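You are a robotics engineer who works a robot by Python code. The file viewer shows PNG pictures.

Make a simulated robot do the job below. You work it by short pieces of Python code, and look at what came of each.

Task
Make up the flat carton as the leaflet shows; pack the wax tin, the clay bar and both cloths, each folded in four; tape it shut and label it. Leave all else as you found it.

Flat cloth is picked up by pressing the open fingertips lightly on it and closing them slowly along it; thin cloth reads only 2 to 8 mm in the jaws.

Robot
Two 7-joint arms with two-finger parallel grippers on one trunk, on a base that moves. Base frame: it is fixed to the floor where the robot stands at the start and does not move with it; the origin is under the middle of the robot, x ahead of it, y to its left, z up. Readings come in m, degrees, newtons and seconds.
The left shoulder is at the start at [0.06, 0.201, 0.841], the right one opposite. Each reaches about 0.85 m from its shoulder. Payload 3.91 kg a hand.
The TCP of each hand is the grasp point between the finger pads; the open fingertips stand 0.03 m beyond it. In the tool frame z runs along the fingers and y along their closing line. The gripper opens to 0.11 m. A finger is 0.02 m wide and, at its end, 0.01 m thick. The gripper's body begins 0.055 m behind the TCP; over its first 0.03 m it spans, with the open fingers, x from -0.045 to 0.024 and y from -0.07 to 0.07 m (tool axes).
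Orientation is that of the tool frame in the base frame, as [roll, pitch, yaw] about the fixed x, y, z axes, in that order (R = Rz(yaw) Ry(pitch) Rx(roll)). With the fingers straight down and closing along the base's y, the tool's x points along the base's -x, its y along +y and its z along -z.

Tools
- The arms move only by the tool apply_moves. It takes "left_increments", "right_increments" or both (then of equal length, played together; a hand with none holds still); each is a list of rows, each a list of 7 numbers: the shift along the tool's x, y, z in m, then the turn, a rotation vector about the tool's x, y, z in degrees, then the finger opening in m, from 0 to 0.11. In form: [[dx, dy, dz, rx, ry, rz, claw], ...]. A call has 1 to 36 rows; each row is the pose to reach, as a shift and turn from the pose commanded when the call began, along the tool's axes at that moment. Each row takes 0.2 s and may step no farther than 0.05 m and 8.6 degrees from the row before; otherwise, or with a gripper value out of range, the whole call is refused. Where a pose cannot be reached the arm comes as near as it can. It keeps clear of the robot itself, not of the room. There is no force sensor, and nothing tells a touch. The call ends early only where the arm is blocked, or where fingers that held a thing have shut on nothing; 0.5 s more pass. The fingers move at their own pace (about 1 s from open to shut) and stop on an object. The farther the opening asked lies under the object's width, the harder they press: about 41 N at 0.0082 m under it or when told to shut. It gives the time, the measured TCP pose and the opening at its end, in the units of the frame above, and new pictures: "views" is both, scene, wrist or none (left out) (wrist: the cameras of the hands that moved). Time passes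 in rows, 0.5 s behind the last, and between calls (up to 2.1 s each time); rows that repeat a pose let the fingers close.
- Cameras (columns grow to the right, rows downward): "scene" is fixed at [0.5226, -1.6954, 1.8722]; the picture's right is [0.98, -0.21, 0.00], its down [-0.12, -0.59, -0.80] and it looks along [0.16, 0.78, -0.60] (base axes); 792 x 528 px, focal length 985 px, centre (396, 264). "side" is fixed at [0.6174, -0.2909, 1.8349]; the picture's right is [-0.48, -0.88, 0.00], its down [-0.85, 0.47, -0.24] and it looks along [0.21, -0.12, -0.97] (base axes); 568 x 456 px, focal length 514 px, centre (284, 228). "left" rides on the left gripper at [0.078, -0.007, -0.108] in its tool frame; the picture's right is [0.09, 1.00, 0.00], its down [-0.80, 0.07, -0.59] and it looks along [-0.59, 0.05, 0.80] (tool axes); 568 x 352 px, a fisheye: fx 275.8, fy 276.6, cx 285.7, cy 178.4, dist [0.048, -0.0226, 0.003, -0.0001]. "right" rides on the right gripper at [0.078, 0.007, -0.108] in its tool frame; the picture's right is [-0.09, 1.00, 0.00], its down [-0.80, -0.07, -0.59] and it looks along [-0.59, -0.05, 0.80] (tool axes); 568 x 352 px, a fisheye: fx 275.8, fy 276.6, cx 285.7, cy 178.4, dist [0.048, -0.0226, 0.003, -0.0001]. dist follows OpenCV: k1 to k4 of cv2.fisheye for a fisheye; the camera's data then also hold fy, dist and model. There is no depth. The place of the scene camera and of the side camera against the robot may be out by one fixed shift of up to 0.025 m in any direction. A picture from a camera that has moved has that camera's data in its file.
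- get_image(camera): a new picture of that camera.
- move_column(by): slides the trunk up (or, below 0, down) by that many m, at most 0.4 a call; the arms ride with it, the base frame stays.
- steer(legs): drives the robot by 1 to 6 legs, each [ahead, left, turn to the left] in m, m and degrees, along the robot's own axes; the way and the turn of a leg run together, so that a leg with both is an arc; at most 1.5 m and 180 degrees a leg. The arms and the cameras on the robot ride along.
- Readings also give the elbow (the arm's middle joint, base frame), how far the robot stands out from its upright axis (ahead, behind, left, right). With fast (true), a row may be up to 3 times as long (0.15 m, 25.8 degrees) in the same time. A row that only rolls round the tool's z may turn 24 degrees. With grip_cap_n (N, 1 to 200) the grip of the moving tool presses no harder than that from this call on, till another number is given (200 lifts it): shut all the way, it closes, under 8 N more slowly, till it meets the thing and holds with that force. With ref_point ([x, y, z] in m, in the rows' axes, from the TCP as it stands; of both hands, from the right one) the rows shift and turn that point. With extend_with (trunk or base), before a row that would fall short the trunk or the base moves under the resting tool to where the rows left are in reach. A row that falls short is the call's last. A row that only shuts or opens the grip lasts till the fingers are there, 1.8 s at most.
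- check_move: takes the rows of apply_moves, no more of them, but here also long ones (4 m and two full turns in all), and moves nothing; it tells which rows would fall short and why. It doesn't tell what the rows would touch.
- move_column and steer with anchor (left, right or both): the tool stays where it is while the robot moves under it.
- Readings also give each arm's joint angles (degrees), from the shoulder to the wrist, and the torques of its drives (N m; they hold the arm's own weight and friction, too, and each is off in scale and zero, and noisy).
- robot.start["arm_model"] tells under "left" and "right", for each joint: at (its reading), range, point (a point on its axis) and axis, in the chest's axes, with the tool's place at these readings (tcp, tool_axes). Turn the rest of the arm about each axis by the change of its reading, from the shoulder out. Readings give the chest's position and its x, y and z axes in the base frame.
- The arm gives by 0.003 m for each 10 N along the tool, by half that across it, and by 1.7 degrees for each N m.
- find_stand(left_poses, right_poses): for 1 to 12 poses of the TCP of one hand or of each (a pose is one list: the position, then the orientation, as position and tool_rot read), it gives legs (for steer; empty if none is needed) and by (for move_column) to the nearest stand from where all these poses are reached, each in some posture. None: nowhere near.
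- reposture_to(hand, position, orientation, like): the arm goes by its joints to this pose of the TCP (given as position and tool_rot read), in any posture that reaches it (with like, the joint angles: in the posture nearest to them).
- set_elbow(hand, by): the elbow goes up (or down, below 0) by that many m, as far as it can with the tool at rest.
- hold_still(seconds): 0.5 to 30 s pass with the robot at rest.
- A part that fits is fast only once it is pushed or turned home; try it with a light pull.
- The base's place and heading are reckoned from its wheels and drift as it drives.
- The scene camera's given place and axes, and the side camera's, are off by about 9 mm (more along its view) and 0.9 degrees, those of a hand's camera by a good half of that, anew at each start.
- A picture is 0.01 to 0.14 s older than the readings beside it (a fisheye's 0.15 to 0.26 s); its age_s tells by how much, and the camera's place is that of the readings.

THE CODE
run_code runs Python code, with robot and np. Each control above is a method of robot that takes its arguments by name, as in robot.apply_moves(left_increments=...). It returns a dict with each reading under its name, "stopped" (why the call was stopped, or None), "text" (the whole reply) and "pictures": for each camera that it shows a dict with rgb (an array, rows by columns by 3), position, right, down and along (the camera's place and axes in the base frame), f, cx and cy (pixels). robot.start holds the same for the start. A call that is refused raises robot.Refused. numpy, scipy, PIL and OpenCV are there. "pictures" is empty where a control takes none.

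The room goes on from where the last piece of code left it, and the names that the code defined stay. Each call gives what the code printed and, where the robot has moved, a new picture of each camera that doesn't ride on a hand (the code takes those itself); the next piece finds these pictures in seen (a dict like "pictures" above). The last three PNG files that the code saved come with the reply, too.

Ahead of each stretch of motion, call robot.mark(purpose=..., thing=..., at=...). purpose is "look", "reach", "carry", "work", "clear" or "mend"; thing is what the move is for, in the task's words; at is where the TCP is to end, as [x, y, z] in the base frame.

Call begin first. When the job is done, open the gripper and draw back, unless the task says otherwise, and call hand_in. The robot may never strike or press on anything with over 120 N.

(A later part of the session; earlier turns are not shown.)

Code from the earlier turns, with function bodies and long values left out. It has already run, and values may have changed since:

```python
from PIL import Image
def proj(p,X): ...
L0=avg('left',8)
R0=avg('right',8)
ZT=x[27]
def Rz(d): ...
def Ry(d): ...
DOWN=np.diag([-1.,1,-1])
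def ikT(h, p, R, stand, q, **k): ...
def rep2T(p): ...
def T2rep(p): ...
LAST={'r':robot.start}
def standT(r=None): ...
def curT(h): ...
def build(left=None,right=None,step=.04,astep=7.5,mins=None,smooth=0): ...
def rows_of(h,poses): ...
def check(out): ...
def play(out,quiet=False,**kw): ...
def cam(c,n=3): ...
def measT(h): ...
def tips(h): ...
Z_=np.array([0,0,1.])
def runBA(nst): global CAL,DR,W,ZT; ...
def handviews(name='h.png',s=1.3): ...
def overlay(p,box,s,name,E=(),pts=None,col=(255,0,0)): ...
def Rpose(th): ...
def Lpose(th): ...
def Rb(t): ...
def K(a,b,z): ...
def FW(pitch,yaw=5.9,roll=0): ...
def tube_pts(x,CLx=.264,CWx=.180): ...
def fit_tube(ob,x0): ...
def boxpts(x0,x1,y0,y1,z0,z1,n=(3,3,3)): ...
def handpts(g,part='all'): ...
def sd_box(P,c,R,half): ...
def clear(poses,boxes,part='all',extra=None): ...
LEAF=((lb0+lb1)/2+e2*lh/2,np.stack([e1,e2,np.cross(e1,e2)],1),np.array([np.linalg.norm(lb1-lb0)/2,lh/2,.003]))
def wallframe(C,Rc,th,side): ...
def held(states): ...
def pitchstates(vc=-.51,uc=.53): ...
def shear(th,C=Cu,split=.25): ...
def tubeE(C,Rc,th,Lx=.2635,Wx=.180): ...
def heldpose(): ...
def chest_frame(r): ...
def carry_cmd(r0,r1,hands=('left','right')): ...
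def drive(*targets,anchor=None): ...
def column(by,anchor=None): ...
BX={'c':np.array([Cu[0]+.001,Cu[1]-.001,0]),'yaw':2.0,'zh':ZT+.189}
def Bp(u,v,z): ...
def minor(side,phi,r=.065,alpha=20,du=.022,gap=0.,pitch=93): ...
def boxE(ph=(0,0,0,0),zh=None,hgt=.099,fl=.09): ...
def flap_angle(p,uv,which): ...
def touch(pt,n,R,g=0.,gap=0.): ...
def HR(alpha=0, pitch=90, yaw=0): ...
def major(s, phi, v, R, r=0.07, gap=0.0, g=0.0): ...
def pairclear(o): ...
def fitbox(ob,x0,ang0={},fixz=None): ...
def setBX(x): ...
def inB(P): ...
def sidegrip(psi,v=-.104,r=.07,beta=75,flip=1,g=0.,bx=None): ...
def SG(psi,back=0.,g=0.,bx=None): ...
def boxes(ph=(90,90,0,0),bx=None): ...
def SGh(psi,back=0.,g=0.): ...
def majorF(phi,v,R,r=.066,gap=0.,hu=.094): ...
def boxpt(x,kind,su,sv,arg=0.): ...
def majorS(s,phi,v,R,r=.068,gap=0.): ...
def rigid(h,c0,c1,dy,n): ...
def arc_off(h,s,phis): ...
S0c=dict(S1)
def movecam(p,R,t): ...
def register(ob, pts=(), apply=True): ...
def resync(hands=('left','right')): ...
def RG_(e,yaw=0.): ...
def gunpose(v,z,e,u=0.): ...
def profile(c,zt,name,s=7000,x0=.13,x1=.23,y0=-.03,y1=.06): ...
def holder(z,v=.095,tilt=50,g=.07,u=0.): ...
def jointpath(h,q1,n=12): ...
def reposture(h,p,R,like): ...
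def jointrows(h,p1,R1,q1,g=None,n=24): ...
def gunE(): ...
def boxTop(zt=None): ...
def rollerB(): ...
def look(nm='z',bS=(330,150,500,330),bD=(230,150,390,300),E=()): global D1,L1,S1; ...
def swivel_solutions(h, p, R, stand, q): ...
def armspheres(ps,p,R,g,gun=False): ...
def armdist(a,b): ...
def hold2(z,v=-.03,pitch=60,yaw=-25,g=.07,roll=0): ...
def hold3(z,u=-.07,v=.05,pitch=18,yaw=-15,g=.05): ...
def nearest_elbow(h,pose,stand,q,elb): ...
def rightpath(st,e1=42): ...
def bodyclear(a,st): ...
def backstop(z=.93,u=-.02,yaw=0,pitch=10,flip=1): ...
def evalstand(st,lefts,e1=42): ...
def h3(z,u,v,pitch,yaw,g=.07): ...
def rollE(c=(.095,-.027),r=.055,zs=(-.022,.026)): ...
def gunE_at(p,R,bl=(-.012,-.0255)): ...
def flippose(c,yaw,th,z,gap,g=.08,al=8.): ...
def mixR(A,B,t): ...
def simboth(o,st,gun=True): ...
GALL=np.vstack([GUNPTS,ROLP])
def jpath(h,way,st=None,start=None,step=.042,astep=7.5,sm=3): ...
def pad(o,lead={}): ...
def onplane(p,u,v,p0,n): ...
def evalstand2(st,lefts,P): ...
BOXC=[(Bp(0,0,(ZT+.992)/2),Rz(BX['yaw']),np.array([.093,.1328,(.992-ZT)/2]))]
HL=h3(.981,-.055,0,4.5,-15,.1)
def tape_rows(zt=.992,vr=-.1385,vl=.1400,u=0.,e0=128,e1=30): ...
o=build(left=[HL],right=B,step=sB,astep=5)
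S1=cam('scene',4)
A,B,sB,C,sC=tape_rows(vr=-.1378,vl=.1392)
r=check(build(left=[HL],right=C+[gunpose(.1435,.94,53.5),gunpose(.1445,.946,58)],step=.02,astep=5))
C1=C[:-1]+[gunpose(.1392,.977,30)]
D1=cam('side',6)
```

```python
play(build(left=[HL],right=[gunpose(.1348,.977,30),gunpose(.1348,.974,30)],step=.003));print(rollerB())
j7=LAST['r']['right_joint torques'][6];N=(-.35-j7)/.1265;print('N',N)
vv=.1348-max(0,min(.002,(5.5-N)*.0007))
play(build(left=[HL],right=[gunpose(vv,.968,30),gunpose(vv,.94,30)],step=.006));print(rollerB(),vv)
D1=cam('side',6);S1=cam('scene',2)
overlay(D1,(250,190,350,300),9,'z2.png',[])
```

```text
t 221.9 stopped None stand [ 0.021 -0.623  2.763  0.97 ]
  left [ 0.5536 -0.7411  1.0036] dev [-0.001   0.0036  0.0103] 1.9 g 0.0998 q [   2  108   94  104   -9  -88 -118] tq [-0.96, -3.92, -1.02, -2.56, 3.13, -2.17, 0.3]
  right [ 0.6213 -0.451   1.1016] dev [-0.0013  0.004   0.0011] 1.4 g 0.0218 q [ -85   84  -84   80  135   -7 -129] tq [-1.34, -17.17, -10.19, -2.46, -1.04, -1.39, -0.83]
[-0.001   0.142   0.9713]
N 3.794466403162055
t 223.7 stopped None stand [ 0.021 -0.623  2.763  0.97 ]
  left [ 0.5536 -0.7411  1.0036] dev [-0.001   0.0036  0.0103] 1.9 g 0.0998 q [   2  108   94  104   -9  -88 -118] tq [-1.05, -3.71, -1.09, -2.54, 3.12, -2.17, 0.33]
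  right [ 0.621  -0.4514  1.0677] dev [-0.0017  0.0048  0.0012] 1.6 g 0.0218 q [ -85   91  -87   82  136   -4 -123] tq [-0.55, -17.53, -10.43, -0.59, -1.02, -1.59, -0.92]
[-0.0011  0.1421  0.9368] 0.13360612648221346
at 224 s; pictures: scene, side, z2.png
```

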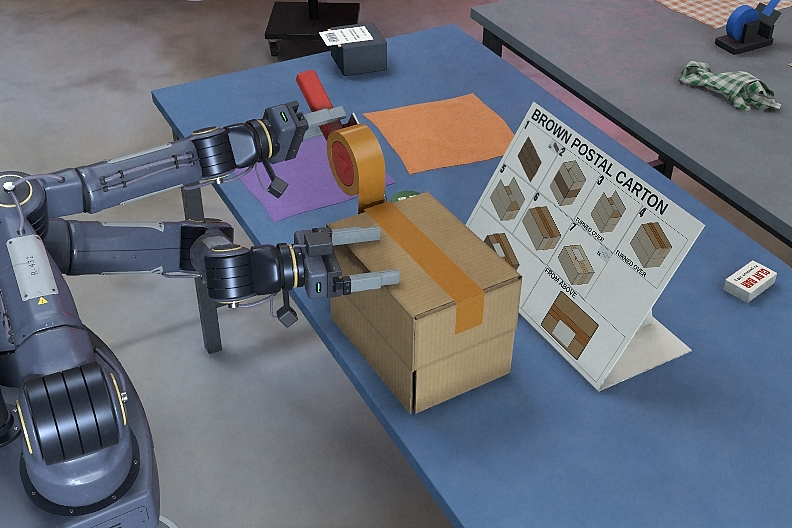

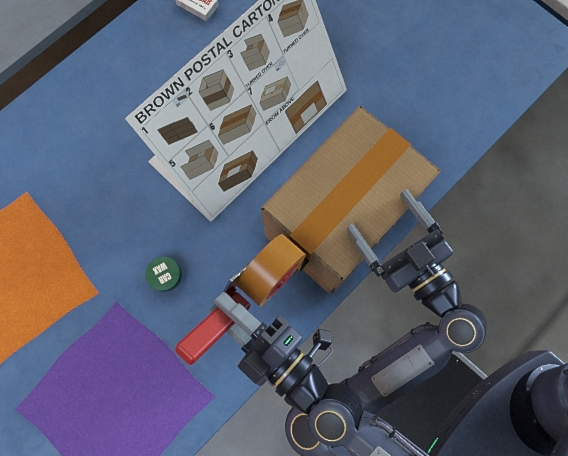

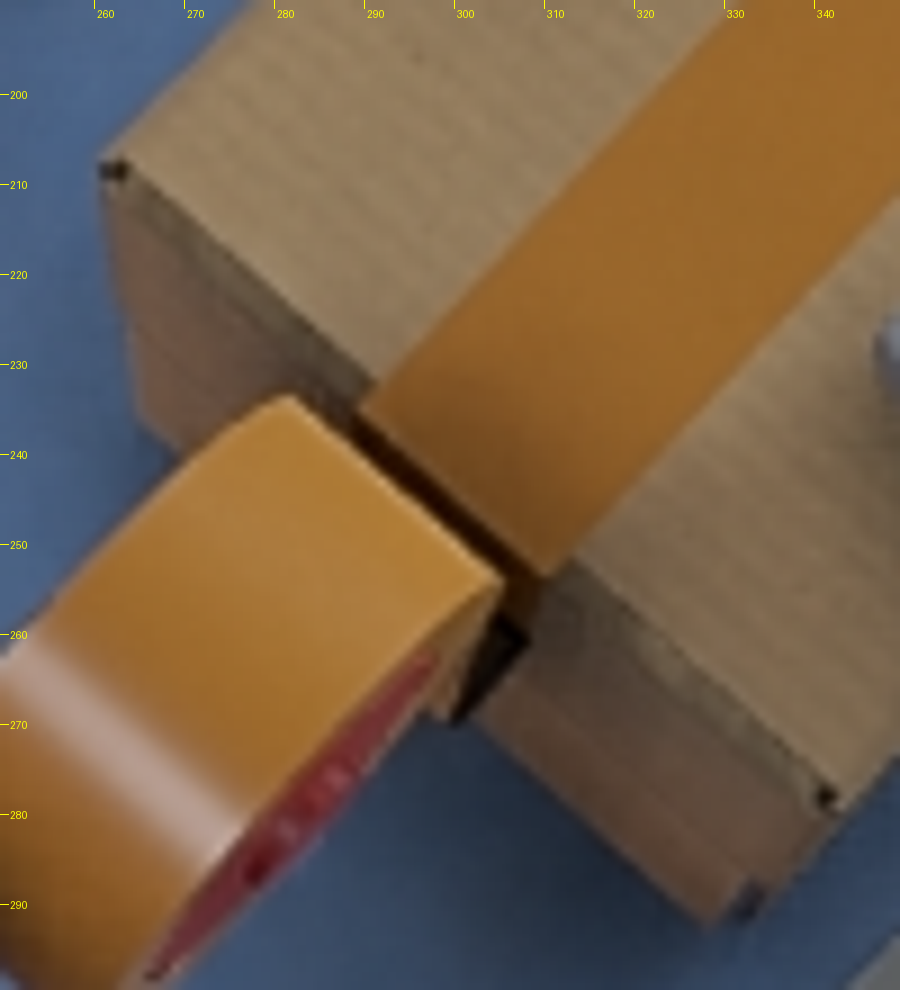

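```python
WR=[gunpose(.137,.94,42),gunpose(.140,.941,53.5),gunpose(.1405,.946,58)]
robot.mark(purpose='work',thing='cut the tape',at=list(T2rep(WR[-1][0])))
play(build(left=[HL],right=WR,step=.004,astep=[4.5,4,1.6]));print(rollerB())
WR=[gunpose(.154,.948,54),gunpose(.19,.975,44)]
robot.mark(purpose='clear',thing='tape gun',at=list(T2rep(WR[-1][0])))
play(build(left=[HL],right=WR,astep=6));print(rollerB())
D1=cam('side',8);q=dict(D1);q['rgb']=(np.clip((D1['rgb']/255.)**.7,0,1)*255).astype(np.uint8)
overlay(q,(250,190,350,300),9,'z2.png',[],pts=[Bp(-.03,.1328,z) for z in(.988,.968,.948,.928)])
```

```text
t 229.3 stopped None stand [ 0.021 -0.623  2.763  0.97 ]
  left [ 0.5537 -0.741   1.0036] dev [-0.0009  0.0037  0.0103] 1.9 g 0.0998 q [   2  108   94  104   -9  -88 -118] tq [-1.58, -3.78, -1.18, -2.31, 3.21, -2.07, 0.31]
  right [ 0.6249 -0.5245  1.1329] dev [-0.001   0.0027  0.0005] 0.9 g 0.0218 q [ -85   82  -93   89  142    5 -110] tq [-2.31, -16.29, -10.38, -3.87, -0.76, -0.89, -0.86]
[-0.001   0.1462  0.9453]
t 230.4 stopped None stand [ 0.021 -0.623  2.663  0.97 ]
  left [ 0.5538 -0.7412  1.0035] dev [-0.0008  0.0036  0.0102] 1.9 g 0.1001 q [   2  108   94  104   -9  -88 -118] tq [-1.56, -3.67, -1.27, -1.86, 3.29, -1.99, 0.32]
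  right [ 0.6208 -0.4338  1.1368] dev [-0.001   0.0013  0.0006] 0.2 g 0.0218 q [ -83   76  -76   73  129  -15 -121] tq [-4.0, -17.31, -7.97, -6.41, -0.88, -0.42, -0.26]
[-0.0006  0.1914  0.9756]
at 230 s; pictures: scene, side, z2.png
```

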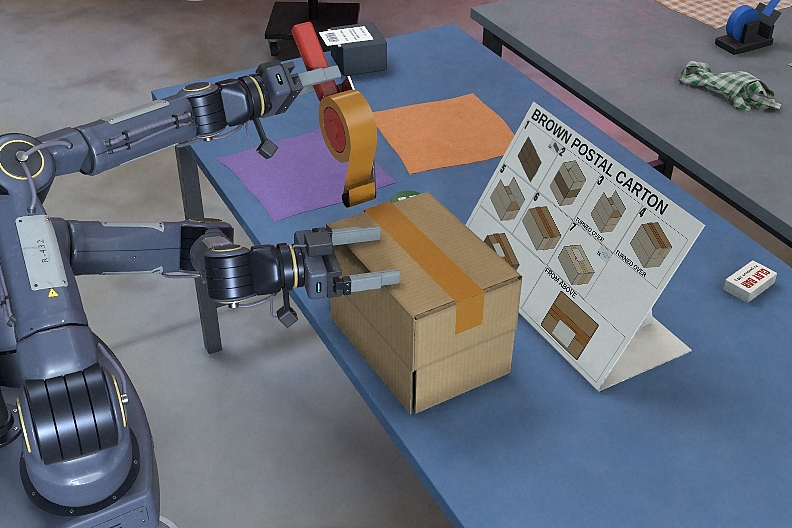

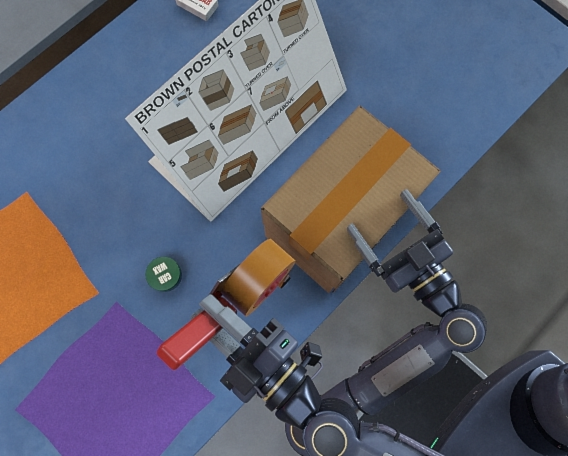

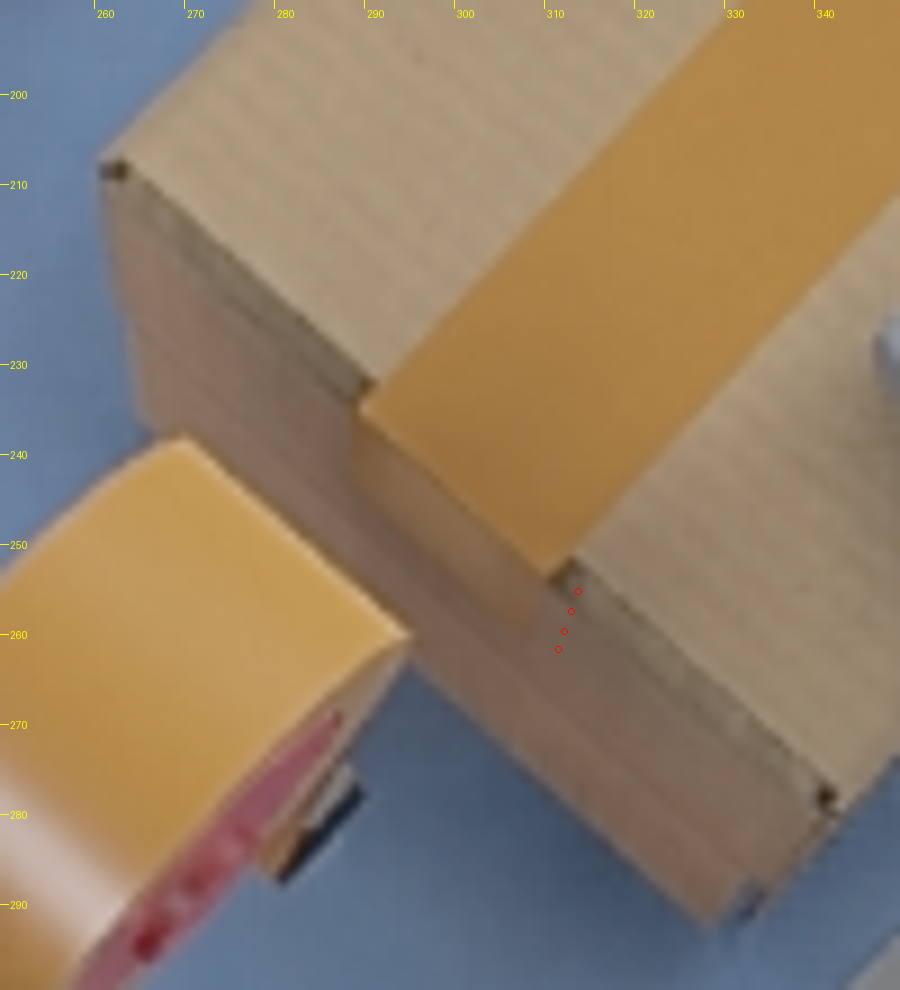

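```python
Image.fromarray(S0c['rgb']).resize((1188,792),Image.BICUBIC).save('a.png')
Image.fromarray(np.hstack([L0['rgb'],R0['rgb']])).resize((1590,493),Image.BICUBIC).save('b.png')
handviews('c.png',1.4)
print(robot.start.get('stands out'));print(robot.start['text'][:1500])
```

```text
[0.56, 0.29, 0.3, 0.39]
clock: 0.0
left_position: [0.5132, 0.0359, 0.9383]
left_tool_rot: [180.0, 0.0, -179.8]
left_grip_width: 0.11
left_joint angles: [-33.8, 38.6, -7.8, 58.1, -12.9, 92.8, 27.9]
left_joint torques: [-5.26, -12.06, 0.69, -6.73, -0.04, -0.1, 0.1]
left_elbow: [0.235, 0.182, 1.129]
right_position: [0.3734, -0.3218, 1.0012]
right_tool_rot: [179.9, -0.1, 179.9]
right_grip_width: 0.11
right_joint angles: [-1.5, 0.6, 1.0, 80.6, -20.3, 99.1, -0.6]
right_joint torques: [-1.74, -6.19, 2.07, -6.55, -0.04, 0.07, 0.02]
right_elbow: [0.064, -0.317, 1.158]
trunk travel left (down, up): [-0.285, 0.305]
robot x, y, heading: [0.0012, -0.0014, -0.0]
stands out: [0.56, 0.29, 0.3, 0.39]
chest position: [0.0014, -0.0006, 0.8404]
chest axes: [[1.0, 0.0, -0.0017], [0.0, 1.0, 0.0007], [0.0017, -0.0007, 1.0]]
at 230 s; pictures: a.png, b.png, c.png
```

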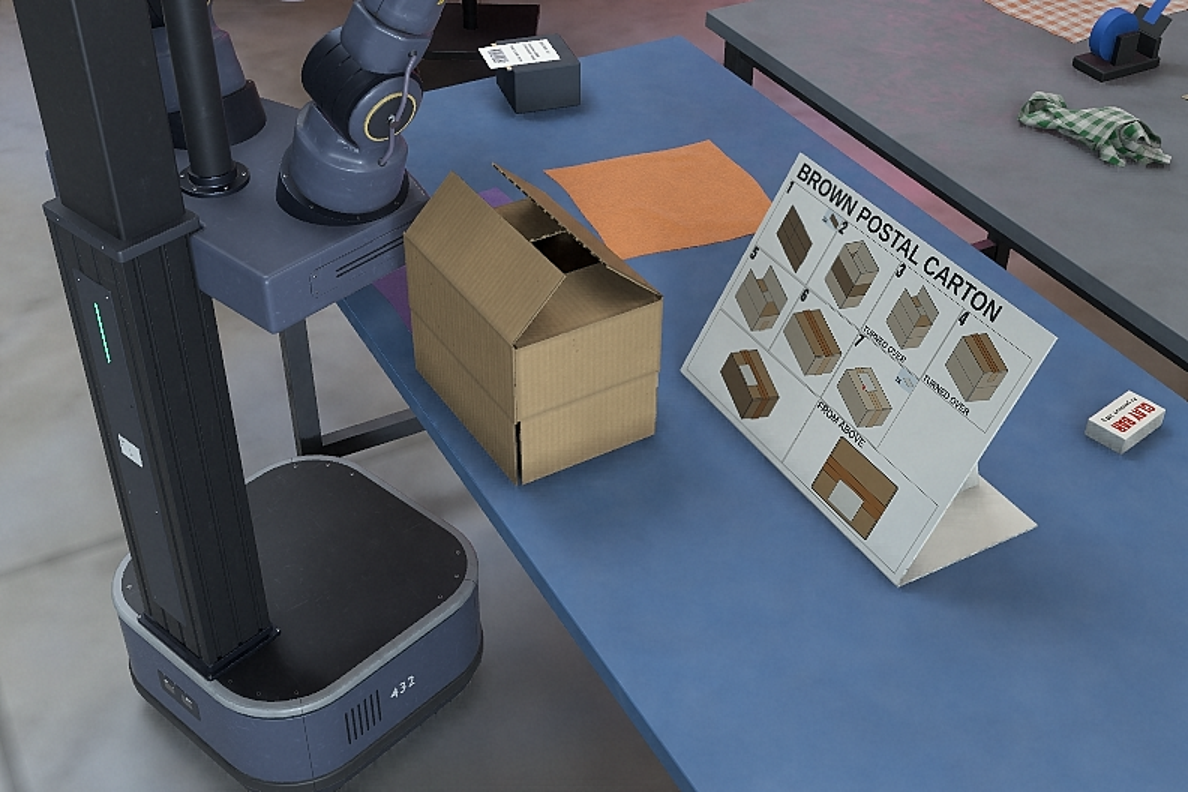

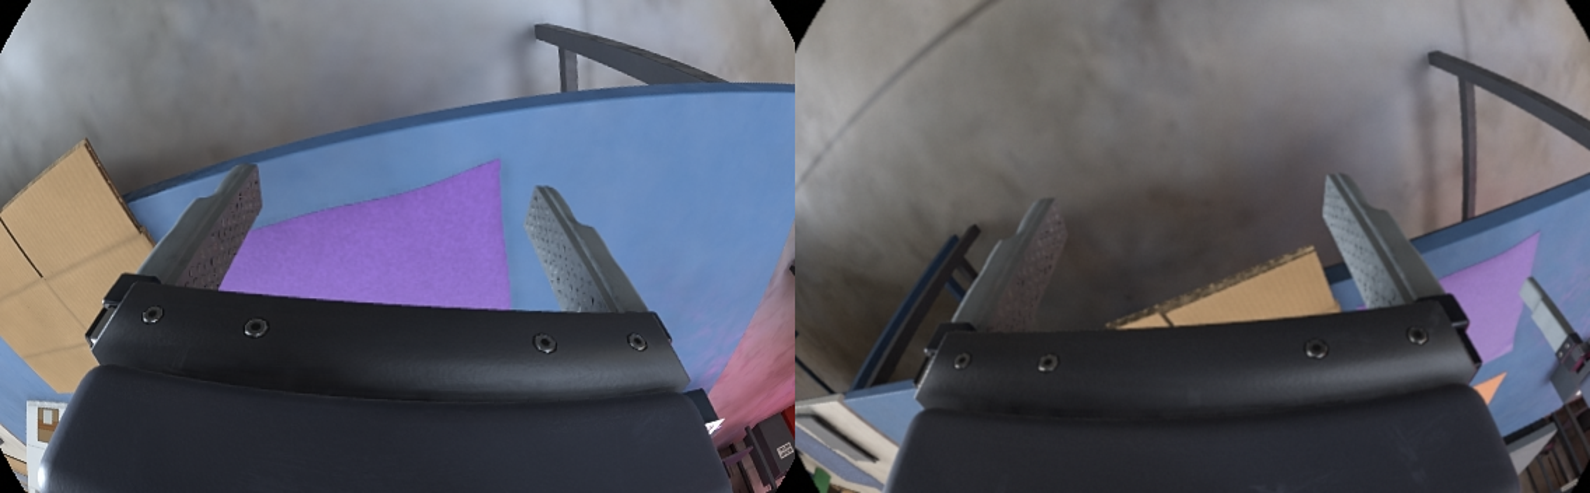

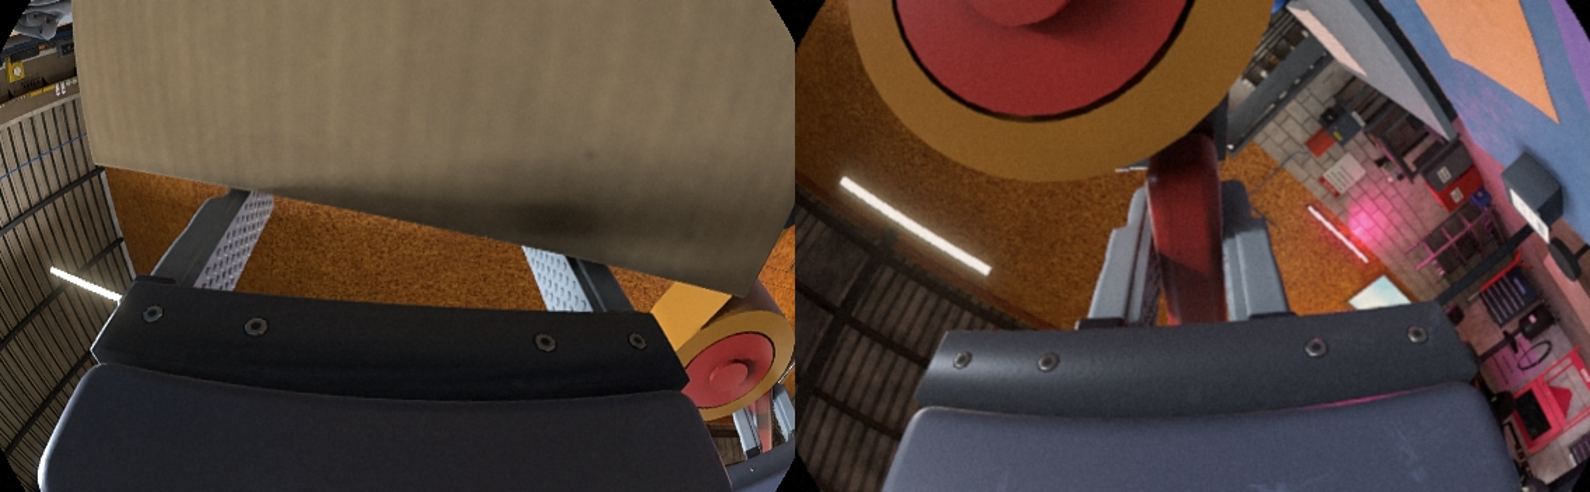

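```python
ST_F=(.16,-.70,2.5);st=standT();sh=np.array([ST_F[0]-st[0],ST_F[1]-st[1],.15])
RGT=Rz(-45)@Rz(90)@DOWN;GT=np.array([.74,-1.22,.832]);print(RGT[:,0])
HR_=np.array([.60,-1.143,.92])
qf,e_,ps=ikT('right',HR_,RGT,st,np.array([40,45,0,50,0,80,-70.]),null=3.);print(qf.round(0),e_,ps[3])
oR=jpath('right',[(*gunpose(.185,1.05,50),None),(*gunpose(-.1,1.07,62),[-20,15,-20,95,60,-15,-100]),(HR_,RGT,0,qf)])
FL,FR=flippose(BX['c'],BX['yaw'],0,.922,.04)
WL=[h3(1.003,-.055,0,4.5,-15,.1),h3(1.012,-.065,.04,7,-28,.1),h3(1.018,-.10,.17,12,-62,.09),(FL[0]-[sh[0],sh[1],0]+Z_*.05,FL[1],.08)]
oL=build(left=WL,step=.04,mins=[3,2,1,1],smooth=1)['left'];oL=oL[:3]+[oL[2]]*6+oL[3:]
o=pad({'left':oL,'right':oR});S_=simboth(o,st)
print('gun-box',clear(o['right'],BOXC,extra=GALL));print('gun-leaf',clear(o['right'],LEAF if isinstance(LEAF,list) else [LEAF],extra=GALL).min(),'gun z',min((p+GALL@R.T)[:,2].min() for p,R,g in o['right']));print('left-box',clear(o['left'],BOXC))
check(o)
```

```text
[-0.7071 -0.7071  0.    ]
[ 27.  49.  -4.  33. -14.  88. -73.] 3.5686757034118515e-05 [ 0.3247 -0.9967  1.1374]
right 24 rows [[-82.0, 76.0, -76.0, 72.0, 129.0, -16.0, -122.0], [-78.0, 59.0, -61.0, 66.0, 119.0, -25.0, -127.0], [-29.0, 10.0, -13.0, 92.0, 57.0, -20.0, -101.0], [27.0, 49.0, -4.0, 33.0, -14.0, 88.0, -73.0]]
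left err 0.0001 mar 19 [[2.0, 99.0, 87.0, 103.0, -0.0, -89.0, -109.0], [-5.0, 69.0, 61.0, 105.0, 23.0, -80.0, -79.0], [22.0, 43.0, 60.0, 118.0, 14.0, -32.0, -64.0], [61.0, 66.0, 84.0, 101.0, -7.0, 47.0, -78.0]] [ 60.  65.  79.  95.  -2.  58. -87.]
right err 0.0001 mar 28 [[-79.0, 65.0, -65.0, 69.0, 118.0, -23.0, -122.0], [-56.0, 34.0, -43.0, 80.0, 88.0, -19.0, -112.0], [-2.0, 24.0, 1.0, 71.0, 18.0, 18.0, -81.0], [13.0, 39.0, -7.0, 48.0, 5.0, 60.0, -80.0]] [ 24.  50. -16.  33.  -5.  87. -76.]
arms [0.12, 0.119, 0.101, 0.082, 0.067, 0.065, 0.06, 0.068, 0.081, 0.122, 0.143, 0.148, 0.171, 0.206, 0.244, 0.273, 0.273, 0.273, 0.273, 0.273, 0.273, 0.273, 0.273, 0.273]
gun-box [0.047 0.047 0.028 0.02  0.012 0.008 0.009 0.018 0.035 0.056 0.052 0.042 0.053 0.057 0.052 0.058 0.053 0.054 0.044 0.056 0.088 0.12  0.152 0.183]
gun-leaf 0.16 gun z 0.881146480160915
left-box [-0.004  0.004  0.01   0.01   0.01   0.01   0.01   0.01   0.01   0.015  0.019  0.021  0.023  0.028  0.044  0.054  0.072  0.089  0.105  0.123  0.123
  0.123  0.123  0.123]
24 rows: every row is in reach
at 230 s; pictures: scene, side
```

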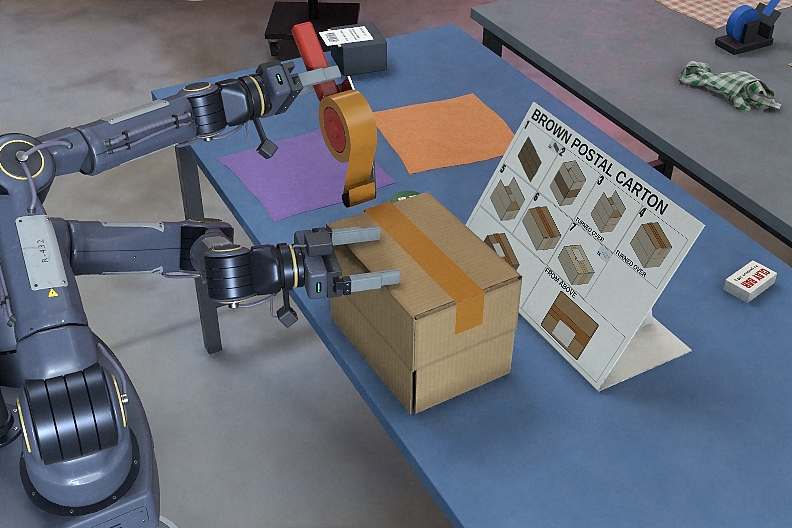

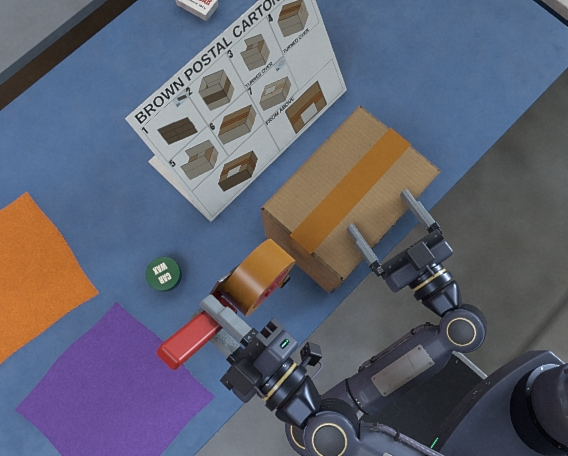

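```python
oR=jpath('right',[(*gunpose(.19,1.06,50),None),(*gunpose(.06,1.085,56),[-60,30,-45,80,95,-20,-115]),(*gunpose(-.1,1.08,62),[-20,15,-20,95,60,-15,-100]),(HR_,RGT,0,qf)])
o=pad({'left':oL,'right':oR});S_=simboth(o,st)
c_=clear(o['right'],BOXC,extra=GALL);print(c_)
r=check(o);assert 'every row' in r['text'] and c_.min()>.03
robot.mark(purpose='carry',thing='tape gun (set aside on the table)',at=list(T2rep(GT)))
play(o)
column(.15);drive(ST_F[:3]);resync()
S1=cam('scene',4);D1=cam('side',4);L1=cam('left',3)
overlay(D1,(230,230,330,330),9,'z.png',[],pts=tips('left'))
overlay(D1,(420,0,520,80),10,'z2.png',[],pts=tips('right'))
overlay(S1,(300,130,420,240),8,'z3.png',[],pts=tips('left'))
print(proj(D1,tips('left')).round(1),proj(D1,tips('right')).round(1),proj(S1,tips('left')).round(1))
```

```text
right 25 rows [[-82.0, 76.0, -76.0, 72.0, 129.0, -16.0, -122.0], [-76.0, 58.0, -59.0, 63.0, 119.0, -27.0, -130.0], [-71.0, 33.0, -49.0, 81.0, 85.0, -25.0, -112.0], [-31.0, 10.0, -15.0, 91.0, 61.0, -19.0, -105.0], [27.0, 49.0, -4.0, 33.0, -14.0, 88.0, -73.0]]
left err 0.0001 mar 19 [[2.0, 99.0, 87.0, 103.0, -0.0, -89.0, -109.0], [-5.0, 69.0, 61.0, 105.0, 23.0, -80.0, -79.0], [22.0, 43.0, 60.0, 118.0, 14.0, -32.0, -64.0], [61.0, 66.0, 84.0, 101.0, -7.0, 47.0, -78.0], [60.0, 65.0, 79.0, 95.0, -1.0, 58.0, -87.0]] [ 60.  65.  79.  95.  -1.  58. -87.]
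right err 0.0001 mar 28 [[-78.0, 65.0, -63.0, 68.0, 118.0, -23.0, -123.0], [-66.0, 30.0, -48.0, 83.0, 82.0, -21.0, -109.0], [-4.0, 22.0, 1.0, 72.0, 21.0, 13.0, -82.0], [11.0, 38.0, -6.0, 50.0, 7.0, 56.0, -82.0], [24.0, 50.0, -16.0, 33.0, -4.0, 87.0, -76.0]] [ 24.  50. -16.  33.  -4.  87. -76.]
arms [0.121, 0.122, 0.12, 0.106, 0.094, 0.088, 0.09, 0.087, 0.09, 0.117, 0.147, 0.159, 0.173, 0.205, 0.238, 0.273, 0.273, 0.273, 0.273, 0.273, 0.273, 0.273, 0.273, 0.273, 0.273]
[0.051 0.065 0.068 0.071 0.076 0.075 0.064 0.057 0.058 0.07  0.072 0.06  0.052 0.064 0.061 0.057 0.058 0.056 0.054 0.044 0.058 0.089 0.121 0.153
 0.183]
25 rows: every row is in reach
t 238.2 stopped None stand [ 0.021 -0.623  2.663  0.969]
  left [ 0.4895 -0.4678  0.9769] dev [-0.0001  0.0001  0.0007] 0.3 g 0.0798 q [  51   46   54   97   30   63 -112] tq [-4.44, -12.62, 4.96, -3.18, 0.82, 0.32, 0.12]
  right [ 0.5989 -1.1412  0.9209] dev [-0.0011  0.0018  0.0009] 0.1 g 0.0218 q [ 10  60 -79  36  50  93 -92] tq [-6.48, -20.98, -4.18, -5.49, -0.47, -0.14, -0.03]
t 240.7 stopped None stand [ 0.021 -0.623  2.763  1.119]
  left [ 0.4897 -0.468   1.1264] dev [ 0.0002 -0.0005  0.0005] 0.3 g 0.0798 q [  51   45   53   97   30   63 -112] tq [-4.21, -13.42, 5.22, -3.12, 0.93, 0.41, 0.16]
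  right [ 0.5999 -1.142   1.0702] dev [-0.0006  0.0005  0.0005] 0.2 g 0.0218 q [ 10  60 -80  36  51  93 -92] tq [-6.49, -21.32, -4.14, -5.88, -0.44, 0.03, 0.06]
t 242.5 stopped None stand [ 0.161 -0.7    1.963  1.119]
  left [ 0.6275 -0.5494  1.1268] dev [-0.0037 -0.      0.0009] 0.5 g 0.0798 q [  51   45   53   97   31   63 -112] tq [-4.24, -13.32, 5.13, -2.73, 0.89, 0.35, 0.1]
  right [ 0.7333 -1.224   1.0703] dev [-0.002   0.0014  0.0006] 0.1 g 0.0218 q [ 10  60 -80  35  51  93 -92] tq [-6.46, -21.52, -3.99, -5.37, -0.34, -0.02, -0.04]
[[309.6 258.9]
 [307.5 262.9]
 [314.5 263.2]
 [312.2 267.1]
 [267.5 221.2]
 [266.5 226.1]
 [262.8 217.1]
 [262.  222.1]] [[489.2 -34.7]
 [500.  -34.5]
 [488.8 -38.8]
 [499.6 -38.6]
 [490.3 -24.6]
 [501.2 -24.4]
 [490.7 -20.4]
 [501.6 -20.3]] [[340.9 124.7]
 [340.4 135.3]
 [335.7 126.1]
 [335.2 136.7]
 [386.4 111.9]
 [385.5 122.4]
 [391.4 110.5]
 [390.5 121. ]]
at 242 s; pictures: scene, side, z.png, z2.png, z3.png
```

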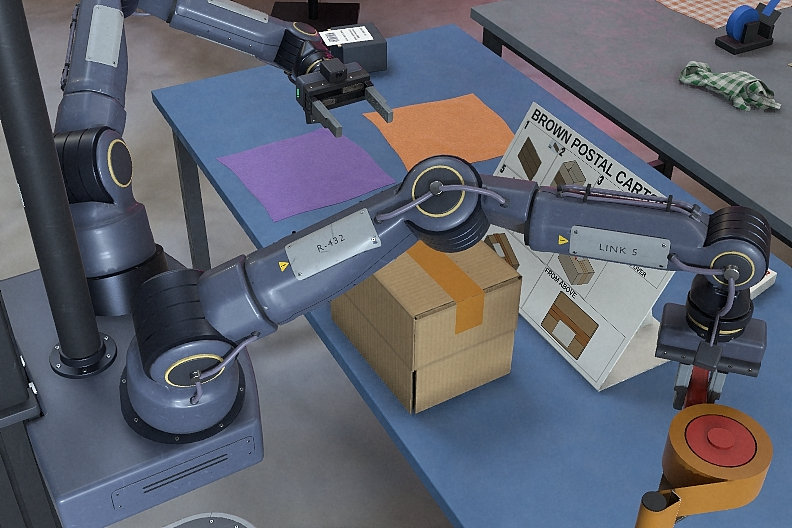

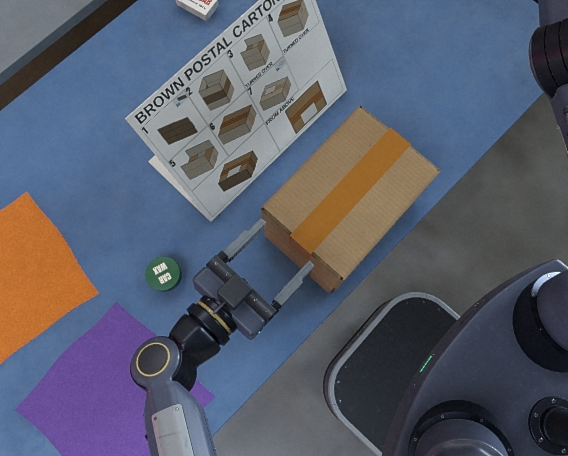

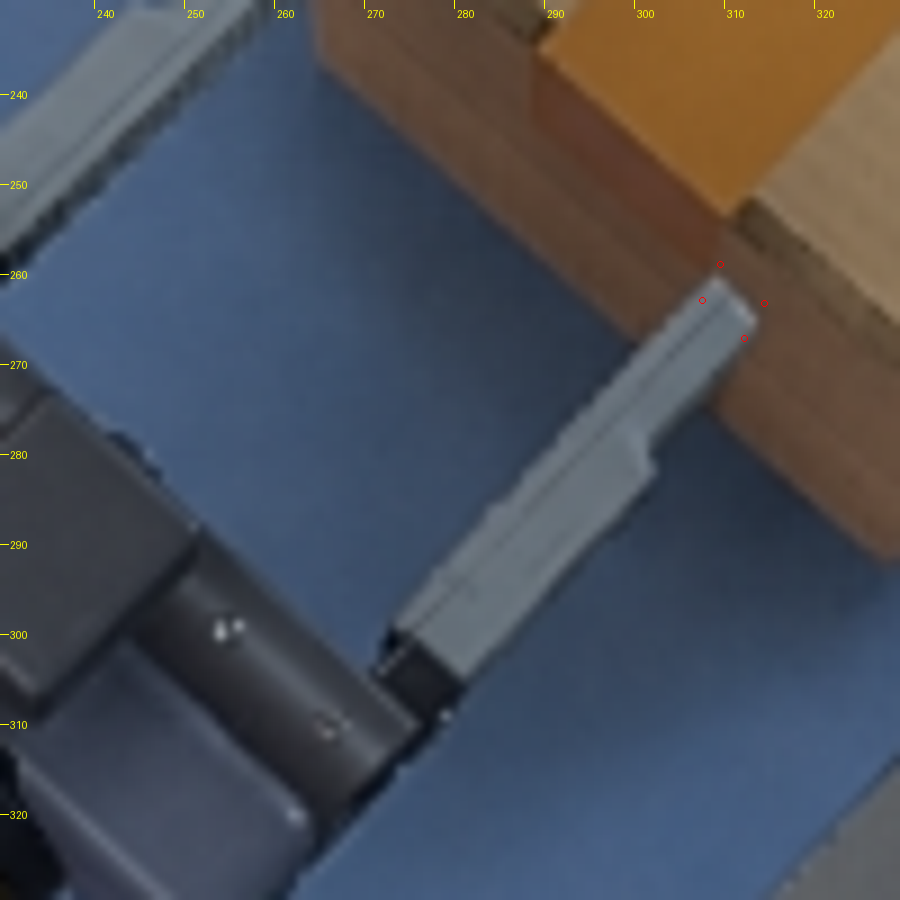

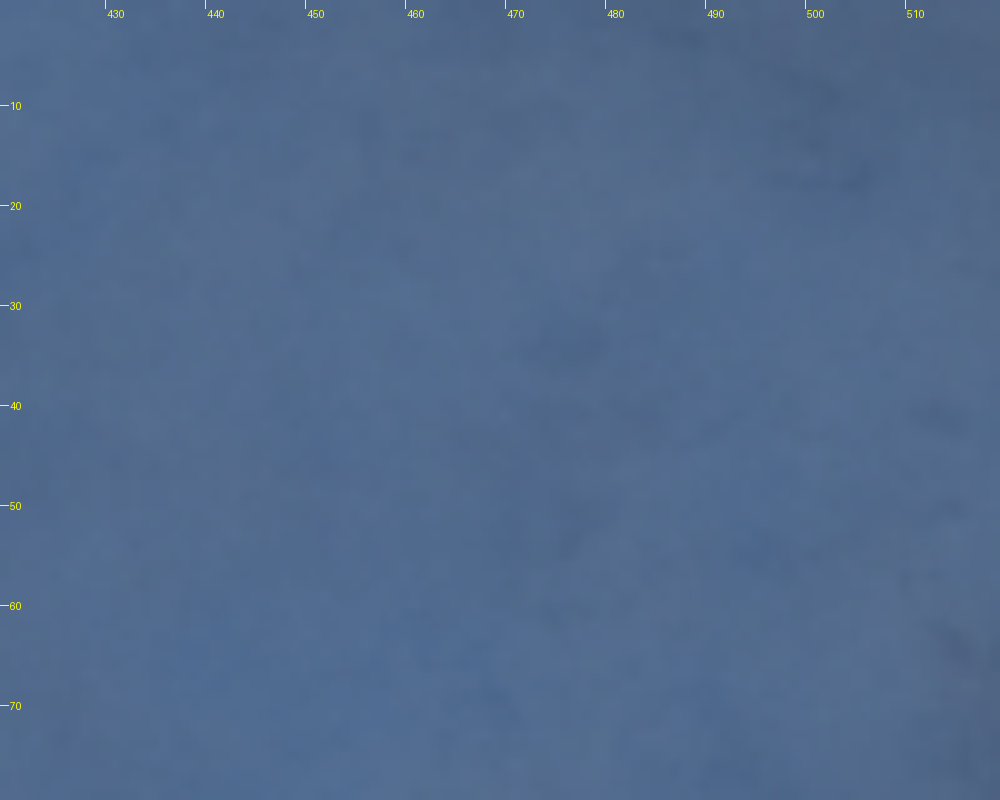

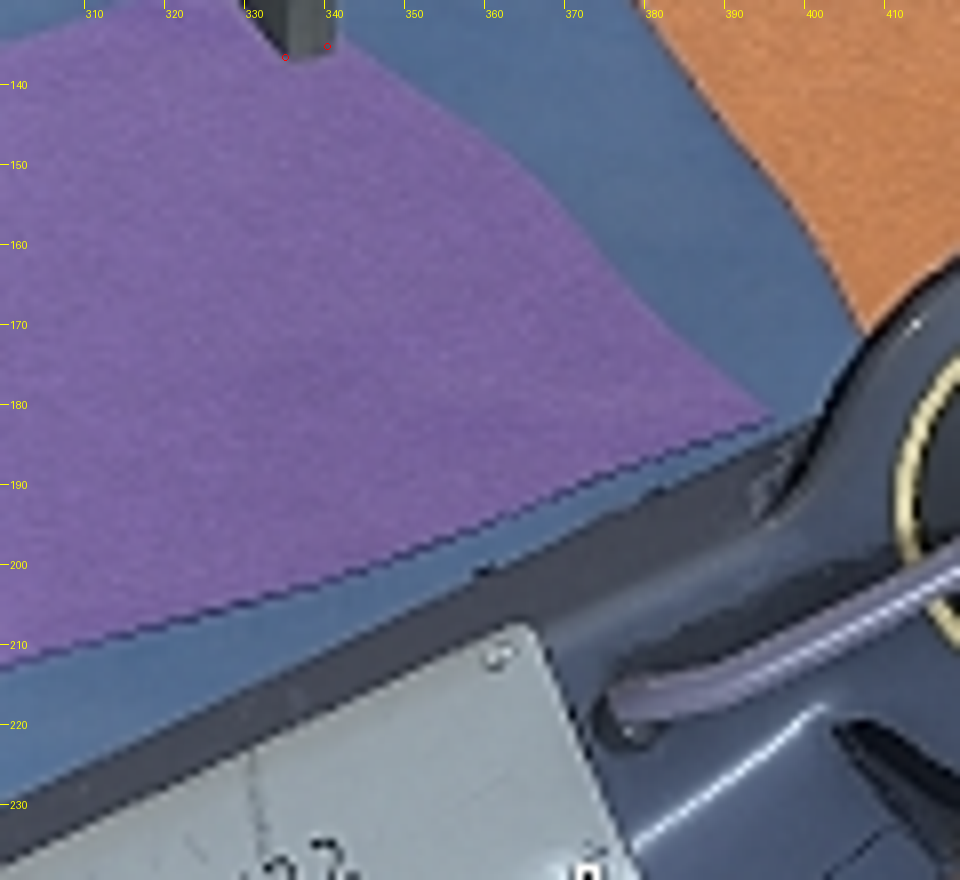

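```python
st=standT();qR=np.array(LAST['r']['right_joint angles'])
print(rep2T(np.array(LAST['r']['right_elbow'])))
def armclear(h,p,R,q,B,st=None):
    st=st or standT();_,_,ps=ikT(h,p,R,st,q);C=np.vstack([np.linspace(ps[1],ps[3],9),np.linspace(ps[3],ps[5],9)]);r=np.r_[np.full(9,.068),np.full(9,.058)]
    return min((sd_box(C,*b)-r).min() for b in B)
for q,ps in swivel_solutions('right',GT,RGT,st,qR): print(q.round(0),ps[3].round(2),round(armclear('right',GT,RGT,q,BOXC),3))
print('now');
for q,ps in swivel_solutions('right',*curT('right')[:2],st,qR): print(q.round(0),ps[3].round(2))
```

```text
[ 0.5192 -0.9935  1.259 ]
[  24.  102. -145.   40.  130.   96.  -93.] [ 0.53 -0.99  1.01] 0.039
[  22.  101. -138.   40.  123.   94.  -94.] [ 0.54 -0.98  1.02] 0.034
[  20.   99. -129.   40.  114.   91.  -96.] [ 0.54 -0.98  1.03] 0.033
[  18.   96. -119.   40.  105.   87.  -97.] [ 0.55 -0.97  1.05] 0.039
[  17.   93. -110.   40.   96.   84.  -98.] [ 0.55 -0.97  1.07] 0.05
[  16.   90. -100.   40.   86.   80.  -98.] [ 0.55 -0.97  1.09] 0.064
[ 16.  87. -91.  40.  77.  77. -97.] [ 0.55 -0.98  1.11] 0.081
[ 50.  76.  57.  40. -74.  76. -57.] [ 0.44 -1.16  1.11] 0.217
[ 16.  83. -82.  40.  68.  74. -96.] [ 0.55 -0.99  1.13] 0.097
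[ 49.  73.  47.  40. -65.  73. -58.] [ 0.45 -1.15  1.13] 0.218
[ 16.  80. -73.  40.  58.  71. -95.] [ 0.55 -1.    1.14] 0.113
[ 46.  71.  38.  40. -56.  70. -60.] [ 0.46 -1.15  1.14] 0.217
[ 18.  78. -63.  40.  49.  68. -93.] [ 0.54 -1.01  1.15] 0.129
[ 44.  69.  28.  40. -47.  67. -62.] [ 0.46 -1.14  1.16] 0.215
[ 19.  75. -54.  40.  39.  66. -90.] [ 0.54 -1.02  1.17] 0.144
[ 41.  68.  19.  40. -38.  65. -64.] [ 0.47 -1.13  1.17] 0.211
[ 21.  73. -45.  40.  29.  64. -87.] [ 0.53 -1.03  1.17] 0.157
[ 38.  68.   9.  40. -28.  64. -67.] [ 0.48 -1.11  1.18] 0.207
[ 23.  71. -36.  40.  20.  63. -84.] [ 0.52 -1.05  1.18] 0.168
[ 35.  67.   0.  40. -19.  62. -70.] [ 0.49 -1.1   1.18] 0.202
[ 26.  69. -27.  40.  10.  62. -81.] [ 0.52 -1.06  1.18] 0.178
[ 32.  68.  -9.  40.  -9.  62. -74.] [ 0.5  -1.09  1.18] 0.195
[ 29.  68. -18.  40.   0.  62. -77.] [ 0.51 -1.07  1.19] 0.187
now
[  18.   78. -143.   33.  117.  113.  -93.] [ 0.54 -1.01  1.15]
[  16.   76. -136.   34.  109.  111.  -94.] [ 0.55 -1.    1.16]
[  14.   74. -127.   34.   99.  108.  -95.] [ 0.54 -1.    1.18]
[  13.   72. -118.   34.   89.  105.  -95.] [ 0.54 -0.99  1.19]
[  12.   69. -108.   34.   80.  102.  -95.] [ 0.54 -0.99  1.21]
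[ 44.  57.  63.  34. -70.  99. -60.] [ 0.44 -1.14  1.23]
[ 11.  67. -99.  34.  70.  99. -94.] [ 0.53 -0.99  1.23]
[ 43.  55.  53.  34. -61.  96. -62.] [ 0.44 -1.13  1.24]
[ 11.  64. -89.  34.  61.  96. -93.] [ 0.53 -0.99  1.24]
[ 41.  53.  43.  34. -52.  94. -63.] [ 0.44 -1.13  1.25]
[ 11.  61. -80.  34.  51.  94. -91.] [ 0.52 -1.    1.25]
[ 38.  51.  33.  34. -44.  92. -65.] [ 0.44 -1.12  1.26]
[ 12.  58. -70.  34.  42.  92. -89.] [ 0.51 -1.01  1.27]
[ 35.  50.  22.  34. -35.  90. -67.] [ 0.45 -1.11  1.27]
[ 13.  56. -60.  34.  33.  90. -87.] [ 0.5  -1.01  1.28]
[ 32.  49.  12.  34. -27.  89. -69.] [ 0.45 -1.09  1.28]
[ 15.  54. -50.  34.  24.  89. -85.] [ 0.49 -1.02  1.28]
[ 29.  49.   1.  34. -19.  88. -72.] [ 0.46 -1.08  1.29]
[ 17.  52. -40.  34.  15.  88. -82.] [ 0.49 -1.04  1.29]
[ 26.  49.  -9.  34. -10.  87. -74.] [ 0.46 -1.07  1.29]
[ 20.  51. -30.  34.   7.  87. -79.] [ 0.48 -1.05  1.29]
[ 23.  50. -19.  34.  -2.  87. -77.] [ 0.47 -1.06  1.29]
at 242 s; pictures: none, as the robot has not moved
```

```python
FL,FR=flippose(BX['c'],BX['yaw'],0,.922,.02)
o=build(left=[(FL[0]+[0,.005,.02],FL[1],.08),FL,FL],right=[(GT+Z_*.03,RGT,0),(GT+Z_*.006,RGT,0),(GT-Z_*.001,RGT,0)],step=[.045,.015,.004])
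robot.mark(purpose='carry',thing='tape gun (set aside on the table)',at=list(T2rep(GT)))
play(o)
GUN_TMP=measT('right')[:2];print(GUN_TMP[0])
S1=cam('scene',2);L1=cam('left',3)
overlay(L1,(100,0,470,230),3,'z.png',boxTop(.988))
```

```text
t 244.7 stopped None stand [ 0.161 -0.7    1.963  1.114]
  left [ 0.6281 -0.5641  0.927 ] dev [-0.0016  0.0006  0.0008] 0.2 g 0.0798 q [  50   70   42   91   20   56 -128] tq [-5.24, -14.0, 5.26, -0.06, 0.71, 0.63, 0.16]
  right [ 0.7387 -1.2195  0.8332] dev [-0.0013  0.0005  0.0022] 0.4 g 0.0218 q [ 16  79 -72  42  56  70 -95] tq [-6.85, -21.27, -3.85, -4.32, -0.1, -0.27, 0.04]
[ 0.7387 -1.2195  0.8332]
at 245 s; pictures: scene, side, z.png
```

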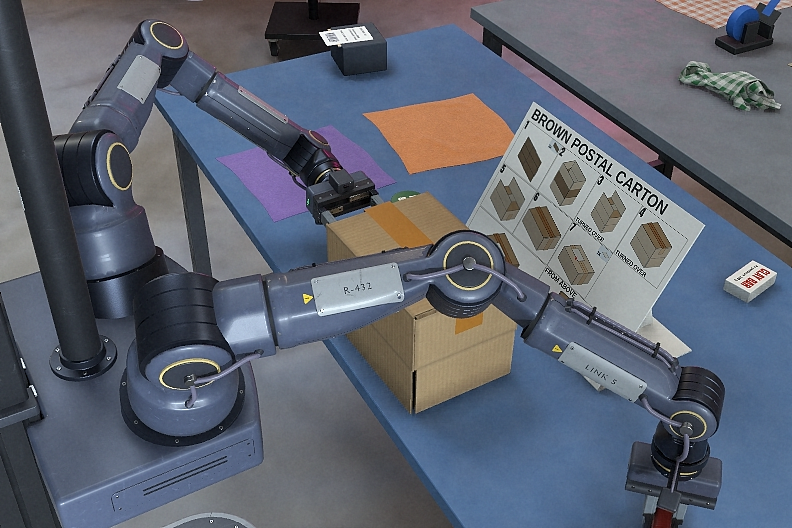

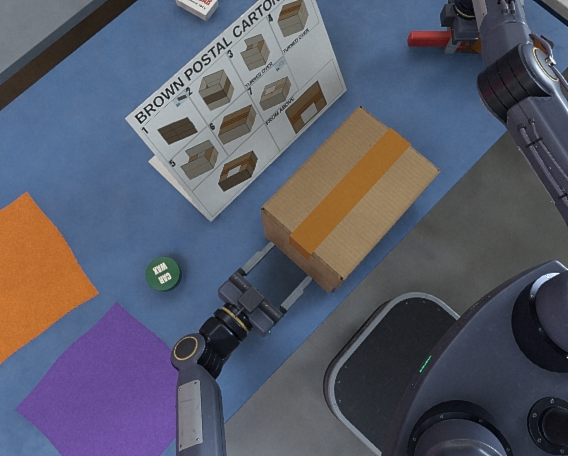

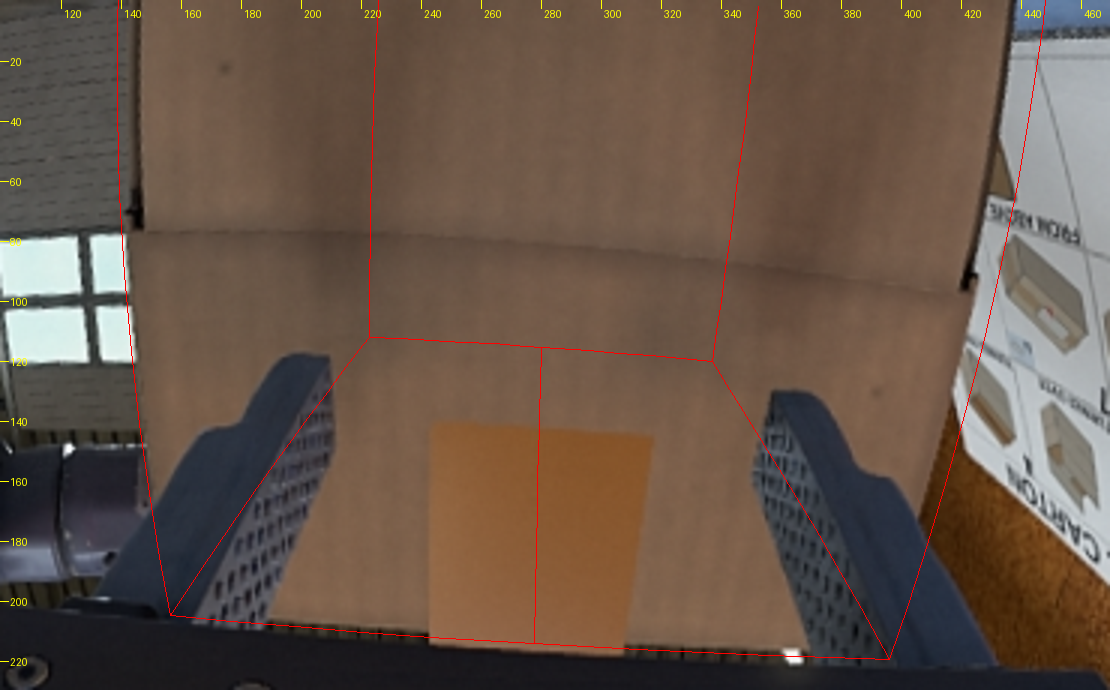

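```python
st=standT()
GUNB=[(GUN_TMP[0]+GUN_TMP[1]@np.array([-.03,0,.01]),GUN_TMP[1],np.array([.075,.013,.022])),(GUN_TMP[0]+GUN_TMP[1]@np.array([.125,-.02,.005]),GUN_TMP[1],np.array([.09,.065,.028]))]
WR=[(GT-Z_*.001,RGT,.055),(GT+Z_*.065,RGT,.07),(np.array([.69,-1.08,.96]),mixR(RGT,FR[1],.5),.08),(FR[0]+[0,-.02,.025],mixR(RGT,FR[1],.95),.08),FR]
oR=build(right=WR,mins=[3,2,1,1,1],step=.04)
print('gun',clear(oR['right'],GUNB));print('box',clear(oR['right'],BOXC));print('tab',[round(float((p+handpts(g)@R.T)[:,2].min()),3) for p,R,g in oR['right']])
S_=simboth(oR,st)
print([round(float(armclear('right',p,R,s[2],BOXC+GUNB)),3) for (p,R,g),s in zip(oR['right'],S_['right'])])
C0=BX['c'].copy();C1=np.array([.636,-.62,0]);Y0=BX['yaw'];Y1=1.5
def flipseq(sq=-.004):
    K=[(0,.922),(0,.94),(8,.962),(25,.985),(50,.998),(90,.99),(120,.962),(150,.925),(170,.895),(180,.878),(180,.871)]
    out=[]
    for t,z in K:
        s=t/180;s=s*s*(3-2*s);out.append(flippose(C0+(C1-C0)*s,Y0+(Y1-Y0)*s,t,z,sq))
    return out,K
FS,K=flipseq()
cor=np.array([[a,0,b] for a in(-.093,.093) for b in(.992-.922,ZT-.922)])
for t in range(0,181,10):
    z=np.interp(t,[k[0] for k in K[1:-1]],[k[1] for k in K[1:-1]]);P=cor@Ry(t).T;print(t,round(z+P[:,2].min()-ZT,3),round(P[:,0].max(),3),end=' | ')
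r=robot.check_move(right_increments=rows_of('right',oR['right'][3::2]+[oR['right'][-1]]+[f[1] for f in FS]),left_increments=rows_of('left',[curT('left')]*(len(oR['right'][3::2])+1)+[f[0] for f in FS]));print(r['text'])
```

```text
gun [-0.005  0.004  0.013  0.017  0.027  0.029  0.035  0.043  0.055  0.072  0.093  0.107  0.094  0.088  0.088  0.086  0.096  0.106  0.073]
box [0.275 0.275 0.275 0.275 0.275 0.262 0.249 0.237 0.216 0.195 0.175 0.155 0.135 0.115 0.095 0.076 0.057 0.038 0.02 ]
tab [0.801, 0.801, 0.801, 0.834, 0.867, 0.873, 0.88, 0.888, 0.896, 0.904, 0.913, 0.923, 0.924, 0.924, 0.915, 0.901, 0.887, 0.875, 0.843]
right err 0.0000 mar 31 [[17.0, 78.0, -68.0, 40.0, 53.0, 69.0, -94.0], [15.0, 69.0, -58.0, 43.0, 39.0, 71.0, -91.0], [18.0, 53.0, -36.0, 60.0, 37.0, 73.0, -108.0], [29.0, 47.0, -14.0, 70.0, 37.0, 78.0, -120.0], [43.0, 54.0, 11.0, 76.0, 35.0, 83.0, -132.0]] [  47.   64.   22.   75.   30.   83. -136.]
[0.12, 0.125, 0.125, 0.148, 0.164, 0.183, 0.199, 0.205, 0.206, 0.205, 0.203, 0.199, 0.182, 0.164, 0.146, 0.128, 0.11, 0.095, 0.07]
0 0.018 0.093 | 10 0.028 0.104 | 20 0.032 0.111 | 30 0.036 0.116 | 40 0.04 0.116 | 50 0.049 0.113 | 60 0.055 0.107 | 70 0.066 0.098 | 80 0.08 0.085 | 90 0.098 0.07 | 100 0.078 0.085 | 110 0.061 0.098 | 120 0.048 0.107 | 130 0.034 0.113 | 140 0.025 0.116 | 150 0.019 0.116 | 160 0.013 0.111 | 170 0.011 0.104 | 180 0.009 0.093 | every row is in reach
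at 245 s; pictures: scene, side
```

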